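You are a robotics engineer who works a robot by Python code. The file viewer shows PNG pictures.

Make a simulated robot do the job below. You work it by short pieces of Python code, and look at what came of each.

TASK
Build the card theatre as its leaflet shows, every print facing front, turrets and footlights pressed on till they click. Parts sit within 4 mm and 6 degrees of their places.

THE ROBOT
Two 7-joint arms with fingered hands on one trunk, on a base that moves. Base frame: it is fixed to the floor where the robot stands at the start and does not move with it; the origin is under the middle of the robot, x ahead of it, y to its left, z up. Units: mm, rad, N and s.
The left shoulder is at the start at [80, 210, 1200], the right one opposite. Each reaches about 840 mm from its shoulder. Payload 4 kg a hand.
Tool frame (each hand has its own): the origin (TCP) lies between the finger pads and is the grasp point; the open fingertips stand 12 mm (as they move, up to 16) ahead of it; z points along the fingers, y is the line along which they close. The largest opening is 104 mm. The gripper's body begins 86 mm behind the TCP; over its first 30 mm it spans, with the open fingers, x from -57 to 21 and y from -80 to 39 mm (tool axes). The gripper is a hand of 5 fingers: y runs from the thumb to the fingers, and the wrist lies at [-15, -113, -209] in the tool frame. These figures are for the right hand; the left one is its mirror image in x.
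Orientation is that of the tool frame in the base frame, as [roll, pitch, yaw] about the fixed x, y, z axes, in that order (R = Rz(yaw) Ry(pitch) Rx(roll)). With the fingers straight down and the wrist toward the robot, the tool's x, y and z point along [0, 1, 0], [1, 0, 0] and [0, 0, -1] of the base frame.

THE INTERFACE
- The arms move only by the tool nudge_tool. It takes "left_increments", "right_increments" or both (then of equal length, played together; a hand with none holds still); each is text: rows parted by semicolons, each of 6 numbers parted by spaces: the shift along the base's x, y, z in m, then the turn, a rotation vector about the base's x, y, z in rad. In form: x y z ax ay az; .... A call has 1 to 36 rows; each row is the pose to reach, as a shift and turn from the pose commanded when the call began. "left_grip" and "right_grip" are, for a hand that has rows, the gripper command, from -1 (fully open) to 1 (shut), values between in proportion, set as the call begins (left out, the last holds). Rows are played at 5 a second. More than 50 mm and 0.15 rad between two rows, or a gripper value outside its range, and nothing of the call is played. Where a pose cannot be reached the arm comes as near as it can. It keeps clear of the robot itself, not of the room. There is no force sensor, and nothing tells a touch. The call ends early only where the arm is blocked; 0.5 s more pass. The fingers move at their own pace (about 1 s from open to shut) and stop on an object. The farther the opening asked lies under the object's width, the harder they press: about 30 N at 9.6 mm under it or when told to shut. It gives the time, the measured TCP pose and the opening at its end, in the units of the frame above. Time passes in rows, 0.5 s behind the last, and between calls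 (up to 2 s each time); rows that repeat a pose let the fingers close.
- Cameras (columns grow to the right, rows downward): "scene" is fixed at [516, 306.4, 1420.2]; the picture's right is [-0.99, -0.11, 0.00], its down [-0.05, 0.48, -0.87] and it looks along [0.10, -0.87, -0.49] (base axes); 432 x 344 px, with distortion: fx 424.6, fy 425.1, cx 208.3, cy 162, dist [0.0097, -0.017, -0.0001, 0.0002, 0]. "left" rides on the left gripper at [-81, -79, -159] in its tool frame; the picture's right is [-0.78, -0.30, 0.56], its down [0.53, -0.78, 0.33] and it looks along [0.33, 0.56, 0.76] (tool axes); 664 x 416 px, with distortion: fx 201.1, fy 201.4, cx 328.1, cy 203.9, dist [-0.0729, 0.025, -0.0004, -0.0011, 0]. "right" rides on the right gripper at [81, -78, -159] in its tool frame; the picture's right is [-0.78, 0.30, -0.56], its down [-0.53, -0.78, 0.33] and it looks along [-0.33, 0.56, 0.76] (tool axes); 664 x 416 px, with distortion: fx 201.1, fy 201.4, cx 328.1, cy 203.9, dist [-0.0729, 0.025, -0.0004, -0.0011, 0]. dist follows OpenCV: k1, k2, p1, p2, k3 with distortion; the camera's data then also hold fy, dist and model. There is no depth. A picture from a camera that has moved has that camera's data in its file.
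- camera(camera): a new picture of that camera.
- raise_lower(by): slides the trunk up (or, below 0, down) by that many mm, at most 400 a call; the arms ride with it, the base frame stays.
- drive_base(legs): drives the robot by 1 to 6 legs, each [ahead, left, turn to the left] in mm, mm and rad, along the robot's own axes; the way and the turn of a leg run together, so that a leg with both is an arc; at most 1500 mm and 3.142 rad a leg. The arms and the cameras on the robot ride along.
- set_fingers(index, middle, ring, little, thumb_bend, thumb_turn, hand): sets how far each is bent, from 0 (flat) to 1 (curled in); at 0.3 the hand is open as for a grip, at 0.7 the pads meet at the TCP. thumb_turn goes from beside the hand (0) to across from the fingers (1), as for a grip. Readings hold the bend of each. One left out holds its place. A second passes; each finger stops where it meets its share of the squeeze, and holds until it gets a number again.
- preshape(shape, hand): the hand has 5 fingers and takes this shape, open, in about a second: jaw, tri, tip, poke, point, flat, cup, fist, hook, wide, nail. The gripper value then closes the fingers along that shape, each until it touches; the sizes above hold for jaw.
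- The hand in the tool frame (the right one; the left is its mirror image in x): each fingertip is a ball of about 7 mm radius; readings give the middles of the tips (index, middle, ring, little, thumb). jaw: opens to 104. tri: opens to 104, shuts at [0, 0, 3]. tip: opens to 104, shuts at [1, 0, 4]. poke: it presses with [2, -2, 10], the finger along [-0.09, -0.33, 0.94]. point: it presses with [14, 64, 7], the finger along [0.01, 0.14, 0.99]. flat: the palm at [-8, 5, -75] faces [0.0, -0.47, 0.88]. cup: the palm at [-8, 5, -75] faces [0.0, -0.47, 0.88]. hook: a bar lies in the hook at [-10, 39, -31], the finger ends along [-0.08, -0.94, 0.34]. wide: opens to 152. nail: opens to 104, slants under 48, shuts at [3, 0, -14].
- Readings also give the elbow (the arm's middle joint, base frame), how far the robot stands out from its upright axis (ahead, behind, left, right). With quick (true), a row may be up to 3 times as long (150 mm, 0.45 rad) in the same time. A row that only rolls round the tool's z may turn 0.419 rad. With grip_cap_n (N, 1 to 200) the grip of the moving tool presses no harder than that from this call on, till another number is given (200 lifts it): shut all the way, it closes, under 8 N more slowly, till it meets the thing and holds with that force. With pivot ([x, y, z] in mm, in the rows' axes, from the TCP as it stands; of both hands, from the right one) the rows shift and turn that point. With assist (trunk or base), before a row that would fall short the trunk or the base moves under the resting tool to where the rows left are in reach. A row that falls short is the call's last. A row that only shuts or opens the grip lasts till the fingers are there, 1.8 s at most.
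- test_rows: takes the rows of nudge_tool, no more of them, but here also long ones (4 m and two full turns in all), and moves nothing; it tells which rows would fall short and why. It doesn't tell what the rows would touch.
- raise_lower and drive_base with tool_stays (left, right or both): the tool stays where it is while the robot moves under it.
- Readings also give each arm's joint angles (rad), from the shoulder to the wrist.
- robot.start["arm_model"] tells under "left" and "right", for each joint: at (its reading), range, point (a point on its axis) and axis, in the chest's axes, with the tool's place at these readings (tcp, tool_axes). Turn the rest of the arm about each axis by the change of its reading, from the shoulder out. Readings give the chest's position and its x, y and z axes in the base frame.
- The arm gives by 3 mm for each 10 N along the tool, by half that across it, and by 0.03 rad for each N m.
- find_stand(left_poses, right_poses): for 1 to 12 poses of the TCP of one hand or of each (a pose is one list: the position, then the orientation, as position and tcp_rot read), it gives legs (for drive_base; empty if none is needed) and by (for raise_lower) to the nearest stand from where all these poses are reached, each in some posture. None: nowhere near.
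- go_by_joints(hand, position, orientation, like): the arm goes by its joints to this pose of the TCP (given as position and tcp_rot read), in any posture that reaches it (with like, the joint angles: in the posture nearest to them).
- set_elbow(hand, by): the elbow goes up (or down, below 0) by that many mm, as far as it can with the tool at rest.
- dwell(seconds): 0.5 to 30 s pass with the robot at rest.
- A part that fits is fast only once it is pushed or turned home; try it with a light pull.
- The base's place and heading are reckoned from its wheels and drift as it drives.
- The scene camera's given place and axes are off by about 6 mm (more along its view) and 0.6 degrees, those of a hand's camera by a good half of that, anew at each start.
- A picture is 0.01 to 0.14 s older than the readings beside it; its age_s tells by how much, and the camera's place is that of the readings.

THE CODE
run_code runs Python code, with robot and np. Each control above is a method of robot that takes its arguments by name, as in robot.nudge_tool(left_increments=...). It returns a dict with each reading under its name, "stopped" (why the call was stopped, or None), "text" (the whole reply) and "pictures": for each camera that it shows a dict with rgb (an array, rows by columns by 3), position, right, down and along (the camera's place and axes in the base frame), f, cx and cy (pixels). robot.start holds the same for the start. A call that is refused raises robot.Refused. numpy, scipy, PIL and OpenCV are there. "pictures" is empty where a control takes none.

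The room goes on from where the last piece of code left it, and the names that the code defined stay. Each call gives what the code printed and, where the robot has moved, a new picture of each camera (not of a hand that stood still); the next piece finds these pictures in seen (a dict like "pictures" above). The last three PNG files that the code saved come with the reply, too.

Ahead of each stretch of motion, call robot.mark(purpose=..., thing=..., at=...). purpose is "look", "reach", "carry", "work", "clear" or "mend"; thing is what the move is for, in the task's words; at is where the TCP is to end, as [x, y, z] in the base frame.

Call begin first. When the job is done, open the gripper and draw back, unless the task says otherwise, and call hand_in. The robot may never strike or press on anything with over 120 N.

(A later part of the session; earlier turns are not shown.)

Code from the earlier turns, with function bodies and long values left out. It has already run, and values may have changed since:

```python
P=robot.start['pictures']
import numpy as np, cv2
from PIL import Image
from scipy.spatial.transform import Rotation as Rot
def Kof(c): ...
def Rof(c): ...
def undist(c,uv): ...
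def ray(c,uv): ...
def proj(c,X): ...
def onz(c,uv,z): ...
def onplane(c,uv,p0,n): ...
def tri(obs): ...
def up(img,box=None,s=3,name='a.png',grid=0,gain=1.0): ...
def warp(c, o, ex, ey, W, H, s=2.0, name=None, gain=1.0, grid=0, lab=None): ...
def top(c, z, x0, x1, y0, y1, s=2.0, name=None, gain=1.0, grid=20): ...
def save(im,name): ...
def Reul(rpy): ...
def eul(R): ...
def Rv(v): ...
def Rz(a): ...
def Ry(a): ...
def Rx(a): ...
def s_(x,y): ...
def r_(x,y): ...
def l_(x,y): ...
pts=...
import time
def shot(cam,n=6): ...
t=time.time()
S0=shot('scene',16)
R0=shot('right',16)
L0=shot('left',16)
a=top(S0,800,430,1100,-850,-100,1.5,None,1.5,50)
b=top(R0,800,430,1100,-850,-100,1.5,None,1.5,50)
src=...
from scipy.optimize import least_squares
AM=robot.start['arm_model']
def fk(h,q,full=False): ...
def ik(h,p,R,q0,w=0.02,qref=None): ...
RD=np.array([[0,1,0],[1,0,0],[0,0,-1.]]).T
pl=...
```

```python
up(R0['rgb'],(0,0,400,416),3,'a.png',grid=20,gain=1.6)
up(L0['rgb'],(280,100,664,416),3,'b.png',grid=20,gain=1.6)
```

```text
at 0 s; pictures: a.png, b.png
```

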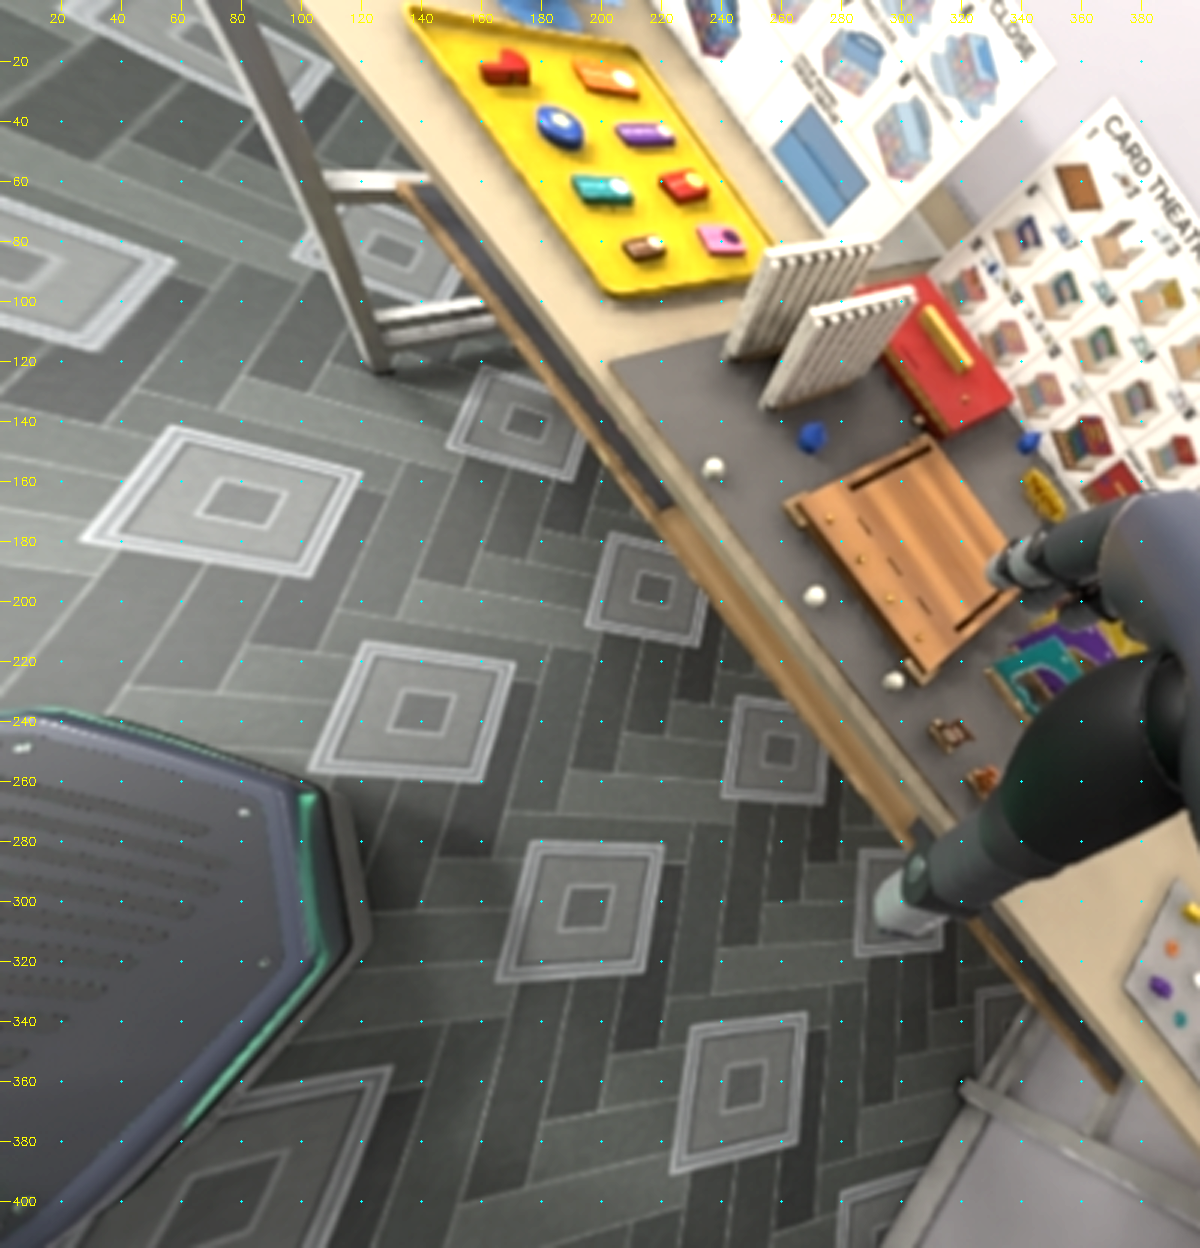

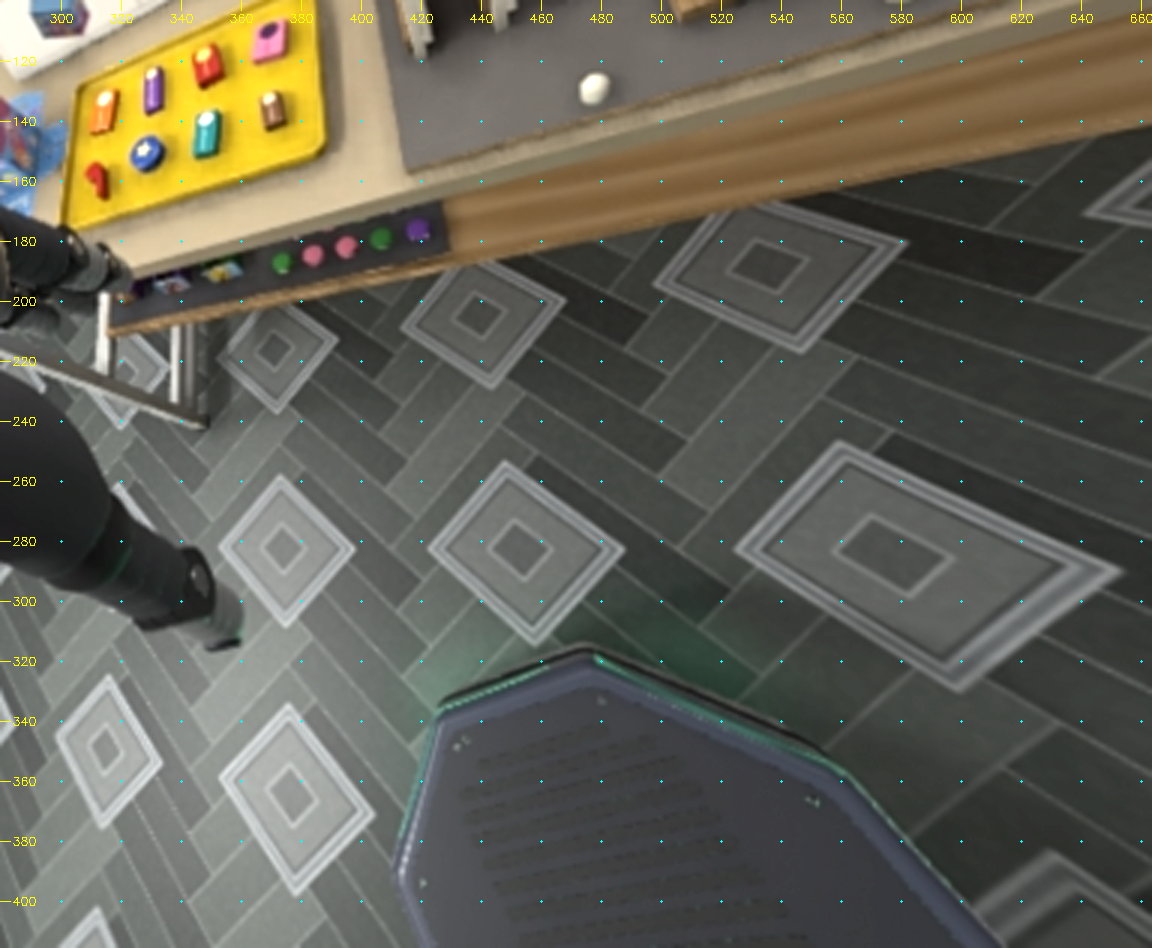

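```python
psi=-0.39
def uvz(X): 
    X=np.array(X,float); return X@Rz(psi)
for nm,o in {'shelfL':[(R0,(132,61)),(L0,(315,210))],'foot':[(R0,(126,123)),(L0,(347,242))],'matcorner':[(R0,(221,171)),(L0,(430,183))],'screw':[(R0,(81,270.5)),(L0,(551,367))],'screw2':[(R0,(7,249)),(L0,(480,333))]}.items():
    X,e=tri(o); print(nm,X,uvz(X),e)
for z in (100,200,300):
    print(z,onz(R0,[(20,235),(115,264),(124,312)],z),onz(L0,[(427,332),(475,315),(552,349)],z))
print(uvz(onz(R0,[(105,0),(200,129),(270,218),(400,387)],797)))
```

```text
shelfL [919.45 269.75 450.62] [747.85 599.06 450.62] [array([ 0.4, -0.5]), array([0.3, 0.4])]
foot [860.6  339.53  38.75] [666.89 641.23  38.75] [array([-0.4,  0.3]), array([-0.1, -0.3])]
matcorner [ 723.97 -245.3   423.85] [762.87  48.37 423.85] [array([ 0.2, -0.2]), array([0.1, 0.3])]
screw [ 216.39 -196.17  660.13] [274.73 -99.17 660.13] [array([-18.2,   7.1]), array([ -4.9, -15.9])]
screw2 [ 251.53 -115.72  668.15] [276.64 -11.4  668.15] [array([15.7, -6.4]), array([3.5, 8.7])]
100 [[ 250.25  165.28  100.  ]
 [ 257.63 -106.33  100.  ]
 [ 118.52 -248.51  100.  ]] [[ 247.55  108.63  100.  ]
 [ 246.67 -108.98  100.  ]
 [  89.46 -262.35  100.  ]]
200 [[ 252.17  117.94  200.  ]
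 [ 258.93 -130.81  200.  ]
 [ 131.53 -261.02  200.  ]] [[ 256.27   85.6   200.  ]
 [ 255.47 -112.55  200.  ]
 [ 112.32 -252.22  200.  ]]
300 [[ 254.09   70.6   300.  ]
 [ 260.24 -155.29  300.  ]
 [ 144.54 -273.54  300.  ]] [[ 264.99   62.57  300.  ]
 [ 264.26 -116.13  300.  ]
 [ 135.17 -242.09  300.  ]]
[[ 651.01  399.23  797.  ]
 [ 631.68   33.48  797.  ]
 [ 631.41 -251.49  797.  ]
 [ 608.1  -874.63  797.  ]]
at 0 s; pictures: none, as the robot has not moved
```

```python
psi=-0.41
d=np.array([570,-487])+np.array([-np.cos(psi),-np.sin(psi)])*385   # 385 mm in front of the peg row
print(d)
th=psi-0.003
V=np.array([[np.sin(th),-(1-np.cos(th))],[1-np.cos(th),np.sin(th)]])/th
leg=np.linalg.solve(V,Rz(-0.003)[:2,:2]@d); print(leg)
endL=np.r_[d,0]+Rz(psi)@np.array([423.7,-67.6,1061.3])
robot.mark(purpose='reach',thing='card theatre kit',at=[float(x) for x in endL])
r=robot.drive_base(legs=[[float(leg[0]),float(leg[1]),float(th)]])
print(r['text'])
```

```text
[ 216.91 -333.54]
[ 281.84 -284.84]
clock: 3.0
left_position: [572.9, -574.2, 1059.9]
left_tcp_rot: [-3.137, -0.003, 1.149]
left_finger_gap: 103.6
left_shape: jaw
left_bend: [0.3, 0.3, 0.3, 0.3, 0.3, 0.97]
left_fingertips: [[-5.2, 58.1, 2.9], [11.1, 59.2, 3.8], [28.3, 60.3, 0.0], [42.8, 56.8, -19.8], [0.0, -59.0, 1.3]]
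left_joint angles: [-1.059, 0.92, 0.267, 1.752, -0.766, -2.014, 0.279]
left_elbow: [391.5, -408.2, 1003.9]
right_position: [338.6, -921.3, 1128.4]
right_tcp_rot: [-3.138, -0.005, 1.149]
right_finger_gap: 103.5
right_shape: jaw
right_bend: [0.3, 0.3, 0.3, 0.3, 0.3, 0.97]
right_fingertips: [[6.2, 58.3, 3.3], [-11.3, 59.1, 3.6], [-28.6, 58.9, 0.7], [-42.3, 57.5, -19.6], [0.0, -59.5, 2.8]]
right_joint angles: [1.457, 1.187, -0.471, 1.759, 1.25, -2.012, -0.112]
right_elbow: [110.6, -816.4, 1067.4]
trunk travel left (down, up): [-575.0, 265.0]
robot x, y, heading: [213.4, -337.8, -0.421]
stands out: [500.0, 270.0, 297.0, 549.0]
chest position: [214.8, -342.6, 1199.8]
chest axes: [[0.9124, -0.4093, -0.0022], [0.4093, 0.9124, 0.0027], [0.0009, -0.0034, 1.0]]
at 3 s; pictures: scene, right, left
```

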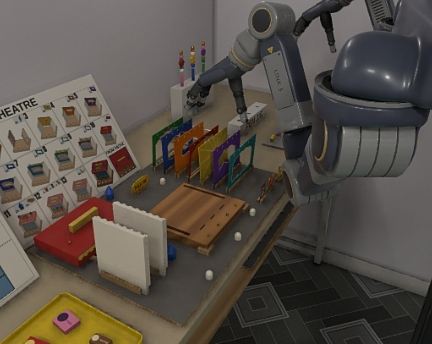

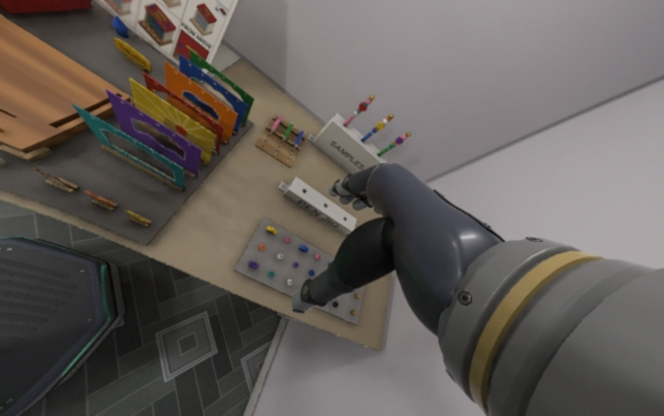

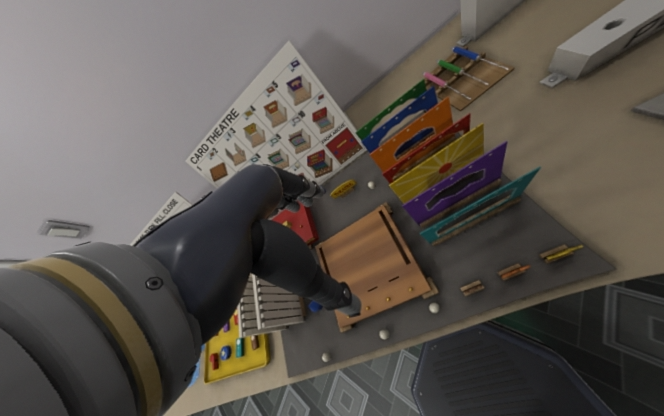

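```python
import pickle
LOG={}
def keep(name,c):
    LOG[name]=c; pickle.dump(c,open('cam_%s.pkl'%name,'wb')); return c
last=r
keep('S0',S0);keep('R0',R0);keep('L0',L0)
S1=keep('S1',shot('scene',8));R1=keep('R1',shot('right',8));L1=keep('L1',shot('left',8))
up(L1['rgb'],(270,40,620,380),4,'a.png',grid=20,gain=1.5)
up(R1['rgb'],(0,0,270,250),5,'b.png',grid=20,gain=1.5)
up(S1['rgb'],(25,105,300,300),5,'c.png',grid=20,gain=1.5)
```

```text
at 3 s; pictures: a.png, b.png, c.png
```

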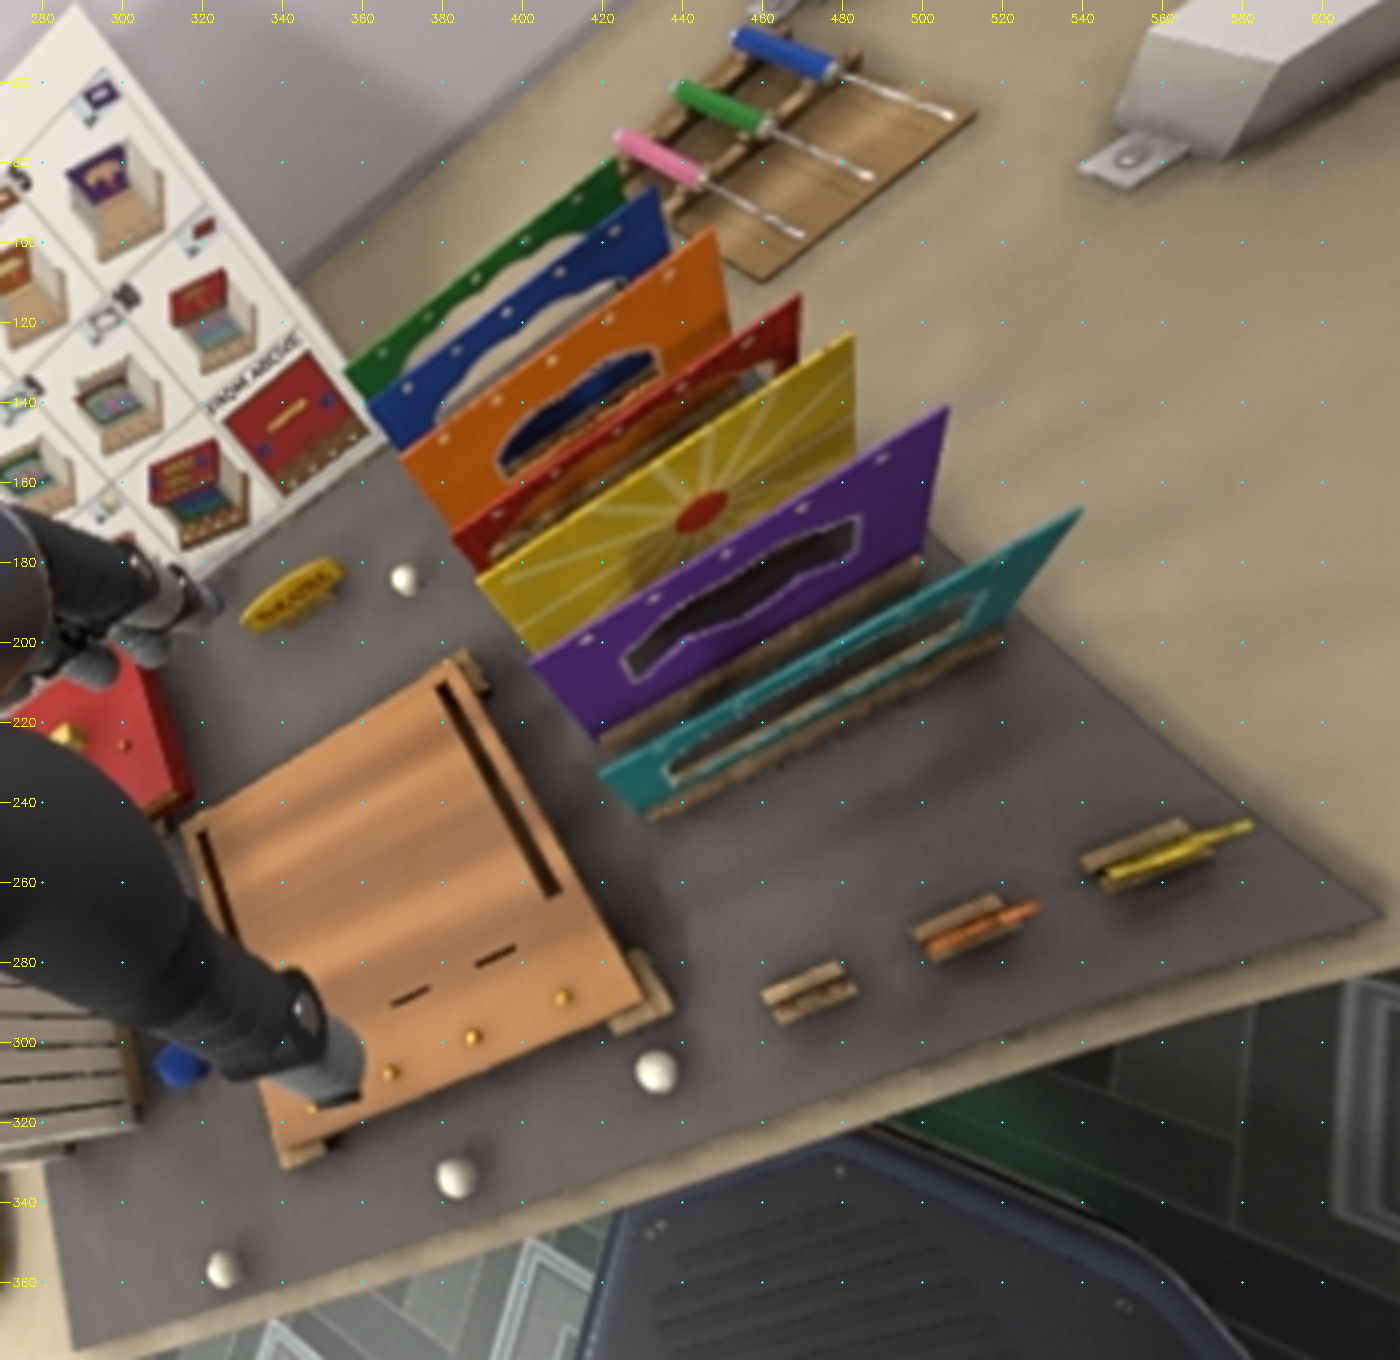

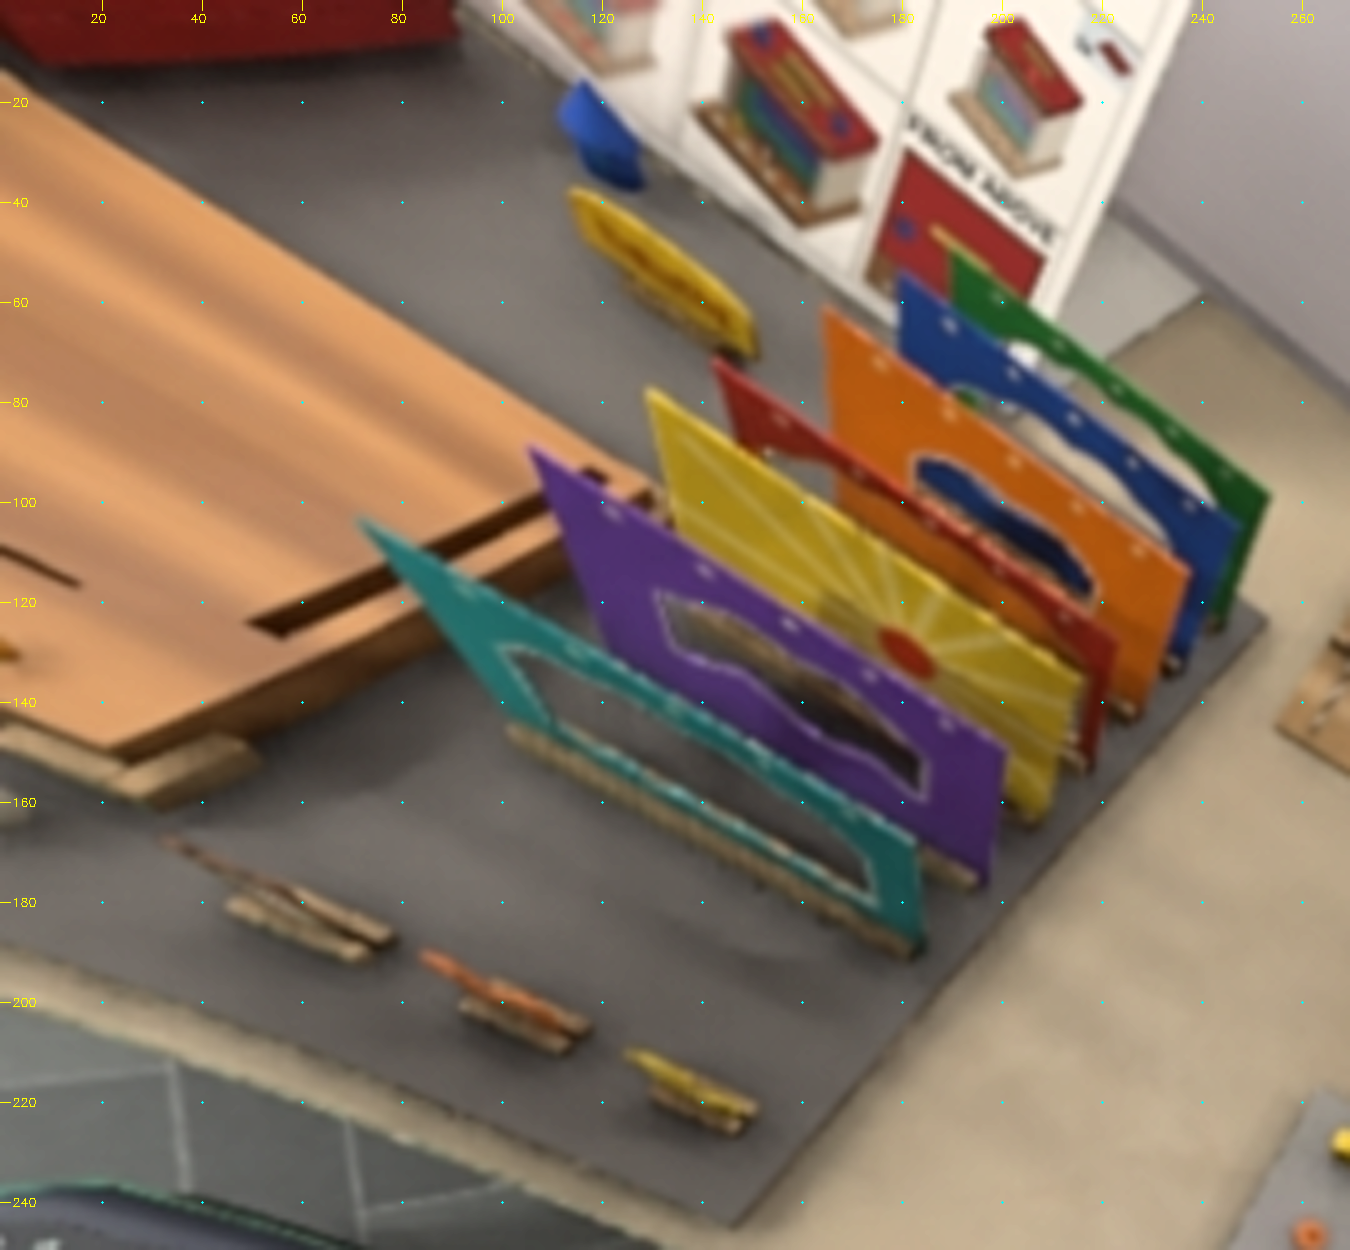

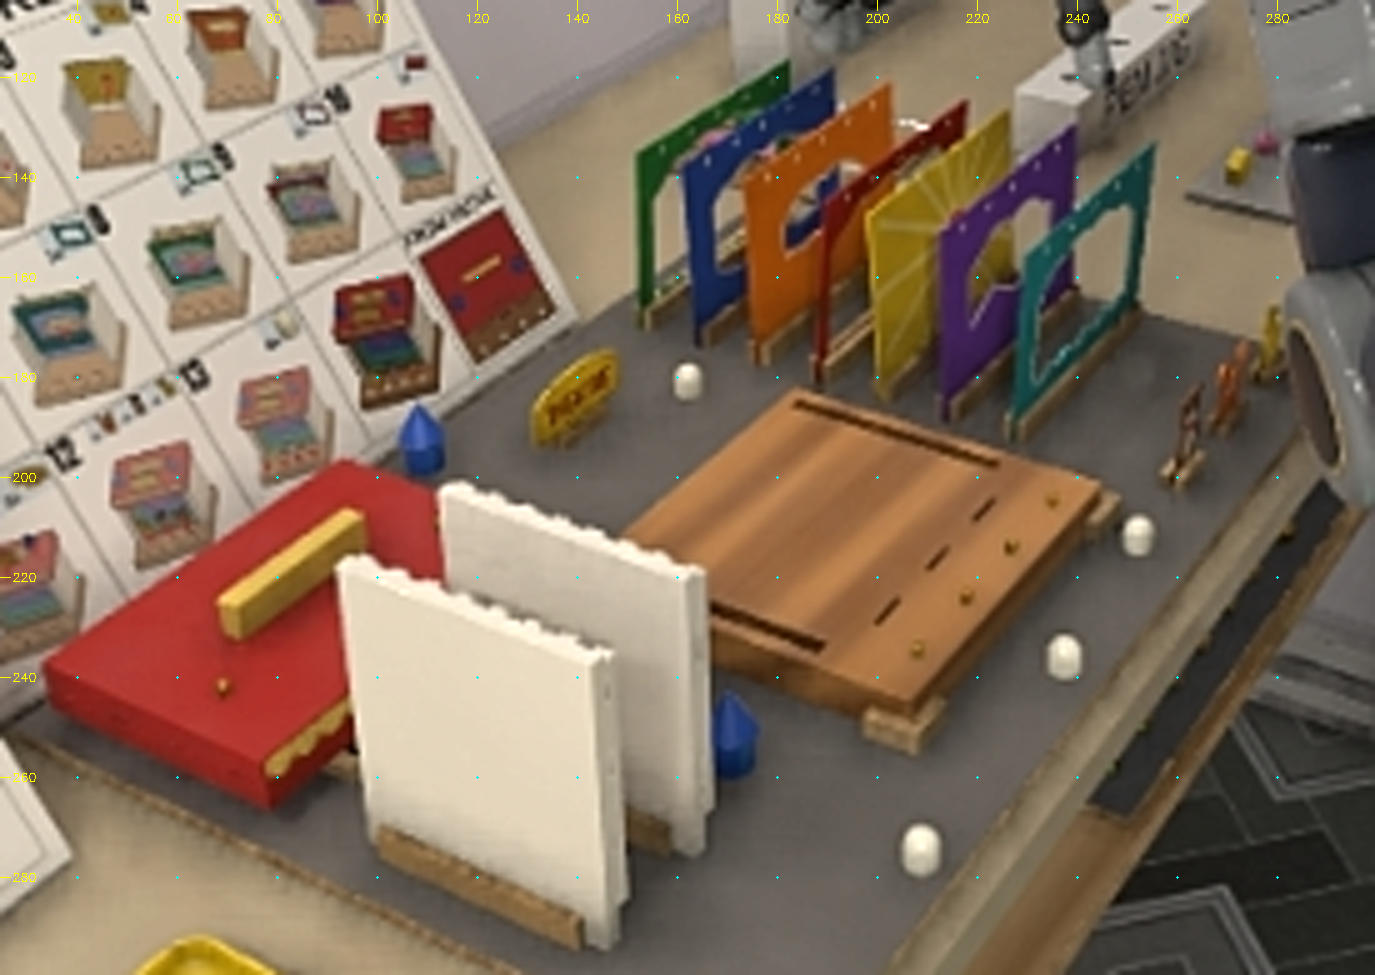

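```python
src=r'''
OBS={}
def add(pic,box0,s,d):
    for k,(x,y) in d.items():
        OBS.setdefault(k,{})[pic]=(box0[0]+(x+.5)/s-.5,box0[1]+(y+.5)/s-.5)
def corr(c,d):
    # d: 3 shift + 3 rotvec in the camera's own axes
    R=Rof(c).T; U,_,Vt=np.linalg.svd(R); R=U@Vt
    o=dict(c); o['position']=np.array(c['position'])+R@d[:3]
    R2=R@Rv(d[3:6]); o['right'],o['down'],o['along']=R2.T
    return o
def moved(c,g):
    o=dict(c); Rg=Rz(g[2]); o['position']=Rg@np.array(c['position'])+[g[0],g[1],0]
    for k in('right','down','along'): o[k]=Rg@np.array(c[k])
    return o
'''
open('b.py','w').write(src); exec(src)
add('L1',(270,40),4,dict(tealL=(599,773),tealR=(1083,507),purpL=(528,663),purpR=(949,405),yelL=(476,581),yelR=(853,333),redL=(451,537),redR=(801,294),orL=(401,459),orR=(716,229),bluL=(367,408),bluR=(654,186),grL=(345,373),grR=(617,158),
 sBL=(180,827),sFR=(642,999),sFL=(281,1148),rsB=(442,684),rsF=(553,893),lsB=(201,833),fs2=(410,996),fs3=(495,956),peg4=(563,997),peg3=(473,1037),peg2=(391,1073),
 fl1=(224,1268),fl2=(456,1178),fl3=(656,1071),fl4=(404,579),matNL=(75,1350),matNR=(1385,914),sun=(701,512),leafTR=(75,2),leafBR=(388,440),rpegR=(125,745)))
add('R1',(0,0),5,dict(tealL=(357,517),tealR=(918,846),purpL=(528,445),purpR=(1005,746),yelL=(647,388),yelR=(1081,681),redL=(713,357),redR=(1118,640),orL=(823,306),orR=(1189,570),bluL=(901,270),bluR=(1239,522),grL=(951,248),grR=(1270,495),
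 sFR=(108,750),sBR=(648,490),rsB=(597,472),rsF=(266,630),matNR=(735,1227),sun=(907,654),t2tip=(583,81)))
add('S1',(25,105),5,dict(tealL=(1021,258),tealR=(1155,142),purpL=(941,231),purpR=(1074,124),yelL=(868,213),yelR=(1008,110),redL=(824,201),redR=(967,100),orL=(746,174),orR=(890,83),bluL=(685,162),bluR=(832,69),grL=(638,153),grR=(788,60),
 sBR=(797,390),sFR=(1104,484),sFL=(908,703),rsB=(795,402),rsF=(997,464),lsF=(823,648),fs1=(888,610),fs2=(938,558),fs3=(984,509),peg1=(917,650),peg2=(966,597),peg3=(1011,547),peg4=(1052,500),
 fl1=(921,849),fl2=(1064,656),fl3=(1138,535),fl4=(688,381),t2tip=(418,402),t1tip=(731,690),rpegL=(223,686),leafBR=(578,322),
 wAF=(600,653),wAB=(350,560),wBF=(694,568),wBB=(452,485),roofBL=(45,665),roofFL=(263,765),roofBR=(345,459)))
add('S1',(0,0),3,dict(leafTR=(273,223),matNL=(545,975)))
add('R0',(190,0),5,dict(fl1=(239,780),fl2=(408,993),fl3=(540,1134),peg1=(433,866),peg2=(484,932),peg3=(533,996),peg4=(580,1061),matNL=(68,606),leafTR=(1250,668),rpegR=(658,665),sFL=(382,836),sFR=(598,1124),sBL=(597,728),lsB=(603,746),lsF=(468,812),rsF=(642,1050),fs1=(491,877),fs2=(541,944),fs3=(592,1010),
 wAF=(334,425),wAB=(510,400),wBF=(408,524),wBB=(572,486),roofBL=(590,457),roofBR=(739,665),roofFR=(636,716),tealL=(810,1060)))
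add('L0',(330,0),4,dict(fl1=(592,518),fl2=(1018,373),peg1=(805,322),peg2=(967,257),peg3=(1192,162),matNL=(343,628),rpegR=(556,68),sFL=(728,385),sBL=(620,146),lsB=(650,141),lsF=(723,289),fs1=(849,259),fs2=(1032,180),t1tip=(568,316),wAF=(320,280),wAB=(288,140),wBF=(456,214),wBB=(407,68),roofFR=(630,97)))
MOUNT={'L':np.zeros(6),'R':np.zeros(6),'S':np.zeros(6)}; G0=np.zeros(3); PER={}; PT={}
def cam(n,M=None,G=None,per=None):
    M=M or MOUNT; per=PER if per is None else per; G=G0 if G is None else G
    c=corr(LOG[n],M[n[0]]+per.get(n,np.zeros(6)))
    if n[0]=='S' or n[1:]=='0': c=moved(c,G)
    return c
def BA(verbose=True):
    global MOUNT,G0,PER
    names=[k for k in OBS if len(OBS[k])>1]
    pics=sorted({p for k in names for p in OBS[k]}); hp=[p for p in pics if p[0]!='S']
    for k in names:
        if k not in PT: PT[k]=tri([(cam(p),uv) for p,uv in OBS[k].items()])[0]
    sm=np.array([3.5]*3+[.006]*3); ss=np.array([6]*3+[.01]*3); sp=np.array([.5]*3+[.002]*3); sg=np.array([8,8,.015])
    x0=np.r_[MOUNT['L']/sm,MOUNT['R']/sm,MOUNT['S']/ss,G0/sg,np.concatenate([PER.get(p,np.zeros(6))/sp for p in hp]),np.concatenate([PT[k] for k in names])]
    n0=21+6*len(hp)
    idx={p:([i for i,k in enumerate(names) if p in OBS[k]],np.array([OBS[k][p] for k in names if p in OBS[k]])) for p in pics}
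    def un(x):
        return {'L':x[:6]*sm,'R':x[6:12]*sm,'S':x[12:18]*ss},x[18:21]*sg,{p:x[21+6*i:27+6*i]*sp for i,p in enumerate(hp)},x[n0:].reshape(-1,3)
    def f(x):
        M,G,per,X=un(x); r=[x[:n0]]
        for p in pics:
            e=(proj(cam(p,M,G,per),X[idx[p][0]])-idx[p][1]).ravel()/0.35
            r.append(np.sign(e)*np.sqrt(2*4*(np.sqrt(1+e*e/4)-1)))
        return np.concatenate(r)
    s=least_squares(f,x0)
    MOUNT,G0,PER,X=un(s.x)
    for k,x in zip(names,X): PT[k]=x
    cov=np.linalg.inv(s.jac.T@s.jac); sd=np.sqrt(np.diag(cov))
    if verbose:
        for i,k in enumerate('LRS'): print(k,MOUNT[k][:3],MOUNT[k][3:]*1000,'sd',sd[6*i:6*i+6]*(sm if k!='S' else ss)*[1,1,1,1000,1000,1000])
        print('G',G0*[1,1,1000]); 
        for p in hp: print(p,PER[p]*[1,1,1,1000,1000,1000])
        for i,k in enumerate(names):
            print(k,PT[k],T(PT[k]),'sd',sd[n0+3*i:n0+3*i+3].round(1),' '.join('%s:%.1f'%(p,np.linalg.norm(proj(cam(p),PT[k])-uv)) for p,uv in OBS[k].items()))
PSI=-0.41; ORG=np.array([640.,-520,0])
def T(X): return (np.array(X,float)-ORG)@Rz(PSI)
def B(U): return np.array(U,float)@Rz(PSI).T+ORG
BA()
```

```text
L [-0.23  1.68  1.36] [ 1.14 -4.69  2.56] sd [2.4  2.39 2.45 3.36 3.51 3.24]
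R [ 2.34 -1.1  -0.13] [-2.59 -0.57  0.69] sd [2.67 2.68 2.43 3.94 2.95 3.56]
S [3.16 0.69 0.65] [ 7.22  1.43 -0.22] sd [3.86 3.3  4.68 2.55 4.02 4.12]
G [ -1.91  -0.22 -12.08]
L0 [-0.1   0.04  0.17 -0.45 -1.89  1.17]
L1 [ 0.09 -0.   -0.14  0.58  1.37 -0.88]
R0 [ 0.12  0.12 -0.04 -0.51  1.18 -0.71]
R1 [-0.08 -0.14  0.04  0.23 -1.24  0.79]
tealL [ 552.28 -634.61  924.6 ] [ -34.77 -140.07  924.6 ] sd [2.9 2.5 3.8] L1:0.3 R1:0.3 S1:0.8 R0:0.3
tealR [ 487.92 -777.88  923.42] [ -36.68 -297.12  923.42] sd [2.8 2.7 3.9] L1:0.1 R1:0.3 S1:0.2
purpL [ 596.38 -654.91  925.52] [  13.78 -141.12  925.52] sd [3.1 2.6 3.9] L1:0.4 R1:0.3 S1:0.3
purpR [ 532.6  -796.17  926.15] [  11.59 -296.1   926.15] sd [2.9 2.8 3.9] L1:0.2 R1:0.2 S1:0.5
yelL [ 635.45 -672.08  925.69] [  56.45 -141.29  925.69] sd [3.2 2.6 3.9] L1:0.2 R1:0.1 S1:0.1
yelR [ 572.12 -815.12  923.49] [  55.38 -297.72  923.49] sd [3.  2.9 4. ] L1:0.1 R1:0.0 S1:0.3
redL [ 658.8  -683.19  925.84] [  82.29 -142.17  925.84] sd [3.4 2.6 3.9] L1:0.5 R1:0.3 S1:0.3
redR [ 595.96 -824.89  924.59] [  81.14 -297.17  924.59] sd [3.2 2.9 4. ] L1:0.2 R1:0.1 S1:0.2
orL [ 703.68 -704.45  927.39] [ 131.93 -143.77  927.39] sd [3.6 2.7 4. ] L1:0.4 R1:0.2 S1:0.7
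orR [ 642.38 -845.75  924.72] [ 132.03 -297.81  924.72] sd [3.4 3.1 4.1] L1:0.3 R1:0.4 S1:0.3
bluL [ 740.72 -721.    926.23] [ 172.49 -144.19  926.23] sd [3.8 2.8 4. ] L1:0.6 R1:0.4 S1:0.2
bluR [ 679.9  -861.88  924.74] [ 172.87 -297.64  924.74] sd [3.6 3.2 4.1] L1:0.2 R1:0.4 S1:0.2
grL [ 768.74 -733.26  924.6 ] [ 203.07 -144.27  924.6 ] sd [4.  2.9 4.1] L1:0.3 R1:0.2 S1:0.2
grR [ 706.79 -874.38  923.49] [ 202.51 -298.38  923.49] sd [3.8 3.3 4.2] L1:0.1 R1:0.2 S1:0.3
sBL [ 749.46 -475.35  832.53] [ 82.59  84.58 832.53] sd [4.1 3.2 4.6] L1:0.6 R0:0.6 L0:0.2
sFR [ 508.39 -574.94  831.83] [ -98.8  -102.85  831.83] sd [3.  2.6 4.4] L1:0.6 R1:0.0 S1:0.3 R0:0.7
sFL [ 586.8  -402.72  829.65] [-95.54  86.35 829.65] sd [3.3 3.3 4.4] L1:0.2 S1:0.5 R0:0.1 L0:0.6
rsB [ 669.06 -633.42  833.33] [ 71.86 -92.44 833.33] sd [3.6 2.7 4.6] L1:0.5 R1:0.2 S1:0.3
rsF [ 561.78 -585.36  832.55] [-45.68 -91.12 832.55] sd [3.1 2.7 4.5] L1:0.2 R1:0.1 S1:0.4 R0:0.5
lsB [ 736.93 -482.2   832.53] [ 73.83  73.31 832.53] sd [4.  3.2 4.5] L1:0.2 R0:0.4 L0:0.2
fs2 [ 583.49 -504.8   832.76] [-57.89  -8.59 832.76] sd [3.2 2.9 4.4] L1:0.1 S1:0.1 R0:0.1 L0:0.0
fs3 [ 564.92 -546.57  832.9 ] [-58.27 -54.29 832.9 ] sd [3.1 2.8 4.5] L1:0.0 S1:0.1 R0:0.1
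peg4 [ 532.3  -553.18  834.96] [-85.55 -73.36 834.96] sd [3.  2.7 4.5] L1:0.2 S1:0.2 R0:0.5
peg3 [ 550.13 -513.15  835.97] [-85.15 -29.54 835.97] sd [3.1 2.8 4.4] L1:0.1 S1:0.3 R0:0.2 L0:0.2
peg2 [ 567.98 -473.35  835.49] [-84.65  14.08 835.49] sd [3.2 3.  4.4] L1:0.1 S1:0.2 R0:0.1 L0:0.3
fl1 [ 574.73 -330.24  817.71] [-135.5   148.01  817.71] sd [3.4 3.7 4.5] L1:0.2 S1:0.1 R0:0.2 L0:0.2
fl2 [ 522.07 -456.87  817.89] [-133.32   10.88  817.89] sd [3.1 3.  4.5] L1:0.0 S1:0.2 R0:0.1 L0:0.0
fl3 [ 490.3  -553.3   817.91] [-124.02  -90.22  817.91] sd [3.  2.7 4.6] L1:0.2 S1:0.0 R0:0.3
fl4 [ 735.63 -673.02  818.63] [ 148.7  -102.22  818.63] sd [4.  2.9 4.8] L1:0.2 S1:0.3
matNL [ 611.61 -212.84  807.79] [-148.47  270.38  807.79] sd [3.7 4.4 4.6] L1:0.3 S1:0.2 R0:0.7 L0:0.2
matNR [ 375.87 -739.59  811.1 ] [-154.71 -306.67  811.1 ] sd [2.9 2.6 4.8] L1:0.1 R1:0.1
sun [ 595.78 -752.74  876.46] [  52.22 -231.08  876.46] sd [3.2 2.7 4.4] L1:0.2 R1:0.2
leafTR [ 950.48 -813.   1066.95] [ 401.54 -144.95 1066.95] sd [5.2 3.5 3.6] L1:0.2 S1:0.3 R0:0.3
leafBR [ 815.43 -747.04  809.49] [ 251.39 -138.3   809.49] sd [4.5 3.2 5. ] L1:0.3 S1:0.4
rpegR [ 814.48 -488.09  847.83] [147.3   98.81 847.83] sd [4.5 3.3 4.5] L1:0.4 R0:0.2 L0:0.3
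sBR [ 670.55 -647.46  831.5 ] [  78.83 -104.72  831.5 ] sd [3.6 2.7 4.6] R1:0.2 S1:0.2
t2tip [ 856.09 -589.27  848.91] [225.8   22.6  848.91] sd [4.6 3.1 4.6] R1:0.1 S1:0.1
lsF [ 628.4  -433.07  833.73] [-45.29  75.11 833.73] sd [3.5 3.3 4.5] S1:0.5 R0:0.5 L0:0.1
fs1 [ 602.17 -462.79  832.99] [-57.5   37.39 832.99] sd [3.3 3.2 4.5] S1:0.0 R0:0.0 L0:0.0
peg1 [ 586.21 -433.18  835.1 ] [-83.94  58.18 835.1 ] sd [3.3 3.3 4.4] S1:0.0 R0:0.3 L0:0.2
t1tip [ 658.62 -380.84  850.3 ] [-38.39 135.05 850.3 ] sd [3.6 3.6 4.5] S1:0.1 L0:0.1
wAF [ 684.21 -283.31  944.93] [-53.8  234.69 944.93] sd [3.7 4.  3.7] S1:0.2 R0:0.1 L0:0.2
wAB [ 791.51 -330.6   943.25] [ 63.46 234.1  943.25] sd [4.2 3.9 3.9] S1:0.2 R0:0.2 L0:0.0
wBF [ 660.39 -334.72  945.21] [-55.16 178.05 945.21] sd [3.5 3.7 3.7] S1:0.2 R0:0.2 L0:0.2
wBB [ 767.18 -382.25  943.71] [ 61.73 177.03 943.71] sd [4.  3.7 3.9] S1:0.0 R0:0.1 L0:0.1
roofBL [ 952.14 -374.64  844.8 ] [228.33 257.74 844.8 ] sd [5.4 4.1 4.9] S1:0.1 R0:0.1
roofBR [ 878.14 -541.    844.11] [226.77  75.66 844.11] sd [4.9 3.6 4.8] S1:0.3 R0:0.4
roofFR [ 764.82 -491.08  841.8 ] [102.95  76.27 841.8 ] sd [4.7 3.5 4.9] R0:0.6 L0:0.4
at 3 s; pictures: none, as the robot has not moved
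```

```python
ORG=B([13.7,-8.8,0]); PSI=-0.422
src=r'''
from scipy.interpolate import CubicSpline, PchipInterpolator
from scipy.spatial.transform import Slerp
CMD={}
def meas(h,r=None):
    r=r or last
    return np.array(r[h+'_position'],float),Reul(r[h+'_tcp_rot'])
def sync(h=None):
    for k in ([h] if h else ['left','right']): CMD[k]=meas(k)
def ORI(yaw=0,pitch=0,roll=0):
    # stage axes; pitch>0: fingers point more ahead (about the hand's own x); roll>0: fingers point more to the hand's left
    return Rz(PSI)@Rz(np.radians(yaw))@Rx(np.radians(roll))@Ry(-np.radians(pitch))@RD
def path(h,wps,step=40.,rstep=0.12,n=None,ease=True,blend=15.):
    # wps: list of (pos in stage axes, R or None); rounded polyline with eased speed
    p0,R0_=CMD[h]; ps=[p0]; Rs=[R0_]
    for p,R in wps:
        ps.append(B(p)); Rs.append(Rs[-1] if R is None else R)
    ps=np.array(ps); rot=Rot.from_matrix(np.array(Rs))
    seg=[max(np.linalg.norm(ps[i+1]-ps[i])/step,(rot[i+1]*rot[i].inv()).magnitude()/rstep,1e-3) for i in range(len(ps)-1)]
    s=np.r_[0,np.cumsum(seg)]; L=s[-1]
    if n is None: n=max(1,int(np.ceil(L+(1.5 if ease and L>1.5 else 0)-1e-6)))
    if ease and n>=3:
        w=np.ones(n); w[0]=.5; w[-1]=.35
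        if n>=5: w[-2]=.7
    else: w=np.ones(n)
    t=np.clip(np.cumsum(w)/w.sum()*L,0,L)
    sl=Slerp(s,rot)
    return [(np.array([np.interp(ti,s,ps[:,k]) for k in range(3)]),sl(ti).as_matrix()) for ti in t]
def rows(h,poses):
    p0,R0_=CMD[h]
    return '; '.join(' '.join('%.5f'%x for x in np.r_[(p-p0)/1000,Rot.from_matrix(R@R0_.T).as_rotvec()]) for p,R in poses)
def state(hs=('left','right')):
    for h in hs:
        p,R=meas(h); pc,Rc=CMD[h]
        print(h,'at',T(p),'off',T(p)-T(pc),'rot off',Rot.from_matrix(R@Rc.T).as_rotvec()@Rz(PSI)*1000,'gap',last[h+'_finger_gap'],'q',np.array(last[h+'_joint angles']),'elb',T(last[h+'_elbow']).round())
def play(L=None,R=None,lg=None,rg=None,test=False,**kw):
    global last
    a={}
    if L is not None and R is not None:
        n=max(len(L),len(R)); L=L+[L[-1]]*(n-len(L)); R=R+[R[-1]]*(n-len(R))
    if L is not None: a['left_increments']=rows('left',L)
    if R is not None: a['right_increments']=rows('right',R)
    if test:
        r=robot.test_rows(**a); print(r['text']); return r
    if lg is not None: a['left_grip']=float(lg)
    if rg is not None: a['right_grip']=float(rg)
    r=robot.nudge_tool(**a,**kw); last=r
    if L is not None: CMD['left']=L[-1]
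    if R is not None: CMD['right']=R[-1]
    if r['stopped']: print('STOPPED',r['stopped'],r['text'])
    print('t',r['clock'],'chest z',r['chest position'][2]); state([h for h,x in(('left',L),('right',R)) if x is not None])
    return r
def G(mm): return 1-2*mm/104.
def mark(p,thing,U): robot.mark(purpose=p,thing=thing,at=[float(x) for x in B(U)])
def here(h): return T(CMD[h][0])
CNT={'L':1,'R':1,'S':1}
def snap(k,n=4):
    CNT[k]+=1; name=k+str(CNT[k]); c=shot({'L':'left','R':'right','S':'scene'}[k],n)
    c['state']={a:b for a,b in last.items() if a!='pictures'}
    keep(name,c); print('pic',name); return name
'''
open('m.py','w').write(src); exec(src)
for n_ in('L1','R1'): LOG[n_]['state']={a:b for a,b in last.items() if a!='pictures'}
sync(); print(here('left'),here('right'))
mark('reach','side wall',here('left'))
last=robot.raise_lower(by=90,tool_stays='both'); print(last['text'])
last=robot.preshape(shape='tri',hand='left'); print(last['text'])
```

```text
[ -52.82  -68.29 1059.9 ] [-124.4  -480.91 1128.4 ]
clock: 5.0
left_position: [573.1, -573.1, 1059.9]
left_tcp_rot: [-3.139, -0.001, 1.149]
left_finger_gap: 103.6
left_shape: jaw
left_bend: [0.3, 0.3, 0.3, 0.3, 0.3, 0.97]
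left_fingertips: [[-5.2, 58.1, 2.9], [11.1, 59.2, 3.8], [28.3, 60.3, 0.0], [42.8, 56.8, -19.8], [0.0, -59.0, 1.3]]
left_joint angles: [-1.11, 0.658, 0.335, 1.78, -0.667, -1.822, 0.424]
left_elbow: [376.7, -347.8, 1038.8]
right_position: [338.6, -920.4, 1127.6]
right_tcp_rot: [-3.14, -0.003, 1.149]
right_finger_gap: 103.5
right_shape: jaw
right_bend: [0.3, 0.3, 0.3, 0.3, 0.3, 0.97]
right_fingertips: [[6.2, 58.3, 3.3], [-11.3, 59.1, 3.6], [-28.6, 58.9, 0.7], [-42.3, 57.5, -19.6], [0.0, -59.5, 2.8]]
right_joint angles: [1.536, 0.911, -0.592, 1.861, 1.096, -1.892, -0.258]
right_elbow: [107.3, -768.6, 1092.5]
trunk travel left (down, up): [-665.0, 175.0]
robot x, y, heading: [213.4, -337.8, -0.421]
stands out: [499.0, 270.0, 298.0, 542.0]
chest position: [216.1, -341.3, 1286.5]
chest axes: [[0.9124, -0.4092, -0.0016], [0.4092, 0.9124, 0.0019], [0.0007, -0.0024, 1.0]]
clock: 5.9
left_position: [573.2, -572.9, 1060.3]
left_tcp_rot: [-3.139, -0.001, 1.151]
left_finger_gap: 101.8
left_shape: tri
left_bend: [0.31, 0.3, 0.93, 0.92, 0.3, 0.97]
left_fingertips: [[-9.1, 58.0, 3.1], [9.3, 59.1, 3.9], [26.4, -7.2, -51.9], [37.3, -9.2, -55.8], [0.0, -59.0, 1.3]]
left_joint angles: [-1.11, 0.658, 0.335, 1.782, -0.668, -1.822, 0.422]
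left_elbow: [374.4, -348.3, 1038.4]
right_position: [338.7, -920.1, 1128.1]
right_tcp_rot: [-3.14, -0.003, 1.149]
right_finger_gap: 103.5
right_shape: jaw
right_bend: [0.3, 0.3, 0.3, 0.3, 0.3, 0.97]
right_fingertips: [[6.2, 58.3, 3.3], [-11.3, 59.1, 3.6], [-28.6, 58.9, 0.7], [-42.3, 57.5, -19.6], [0.0, -59.5, 2.8]]
right_joint angles: [1.536, 0.913, -0.592, 1.861, 1.098, -1.892, -0.258]
right_elbow: [107.3, -768.6, 1092.5]
trunk travel left (down, up): [-665.0, 175.0]
robot x, y, heading: [213.4, -337.9, -0.421]
stands out: [499.0, 270.0, 298.0, 542.0]
chest position: [216.1, -341.2, 1286.6]
chest axes: [[0.9124, -0.4093, -0.0016], [0.4093, 0.9124, 0.0019], [0.0007, -0.0023, 1.0]]
at 6 s; pictures: scene
```

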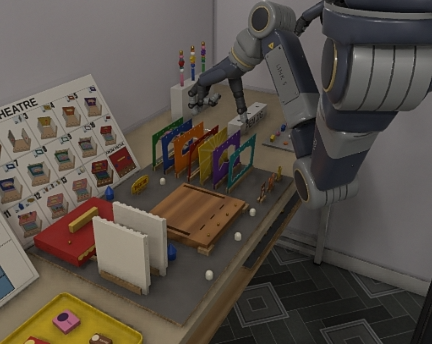

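```python
mark('reach','side wall',[-15,70,1020])
last=robot.preshape(shape='tri',hand='right'); sync()
Lp=path('left',[([-15,70,1020],ORI(40))],n=9); Rp=path('right',[([-60,-235,1010],ORI(0))],n=9)
play(Lp,Rp,test=True)
r=play(Lp,Rp,lg=G(40),rg=G(24))
print(r['left_fingertips'],r['right_fingertips'],r['left_bend'],r['right_bend'])
nl=snap('L');nr=snap('R')
up(LOG[nl]['rgb'],None,2,'a.png',gain=1.4);up(LOG[nr]['rgb'],None,2,'b.png',gain=1.4)
```

```text
every row is in reach
left fingertips at the last pose, as now bent (base frame): [[721.0, -455.0, 1018.0], [718.0, -438.0, 1017.0], [650.0, -440.0, 1077.0], [645.0, -430.0, 1083.0], [605.0, -479.0, 1019.0]]
right fingertips at the last pose, as now bent (base frame): [[554.0, -737.0, 1009.0], [548.0, -754.0, 1008.0], [480.0, -741.0, 1062.0], [474.0, -751.0, 1068.0], [444.0, -697.0, 1010.0]]
t 9.6 chest z 1289.5
left at [ -15.89   70.4  1021.  ] off [-0.89  0.4   1.  ] rot off [ 3.96 -0.06 -2.93] gap 39.9 q [-0.97  0.56  0.46  1.76 -0.9  -1.86  0.79] elb [-322.   89. 1026.]
right at [ -60.12 -233.91 1011.6 ] off [-0.12  1.09  1.6 ] rot off [3.   1.59 0.21] gap 23.6 q [ 1.2   0.36 -1.16  2.21  0.3  -1.68  0.19] elb [-376. -310. 1005.]
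[[-8.9, 27.3, 3.6], [9.2, 26.9, 4.2], [25.2, -7.4, -54.2], [36.7, -8.2, -60.4], [0.4, -28.1, 3.3]] [[8.6, 18.5, 3.6], [-8.4, 19.0, 4.1], [-24.5, -6.6, -55.5], [-35.5, -8.1, -61.2], [0.2, -20.1, 3.1]] [0.54, 0.55, 0.95, 0.96, 0.55, 1.0] [0.6, 0.61, 0.95, 0.96, 0.61, 1.0]
pic L2
pic R2
at 10 s; pictures: scene, right, left, a.png, b.png
```

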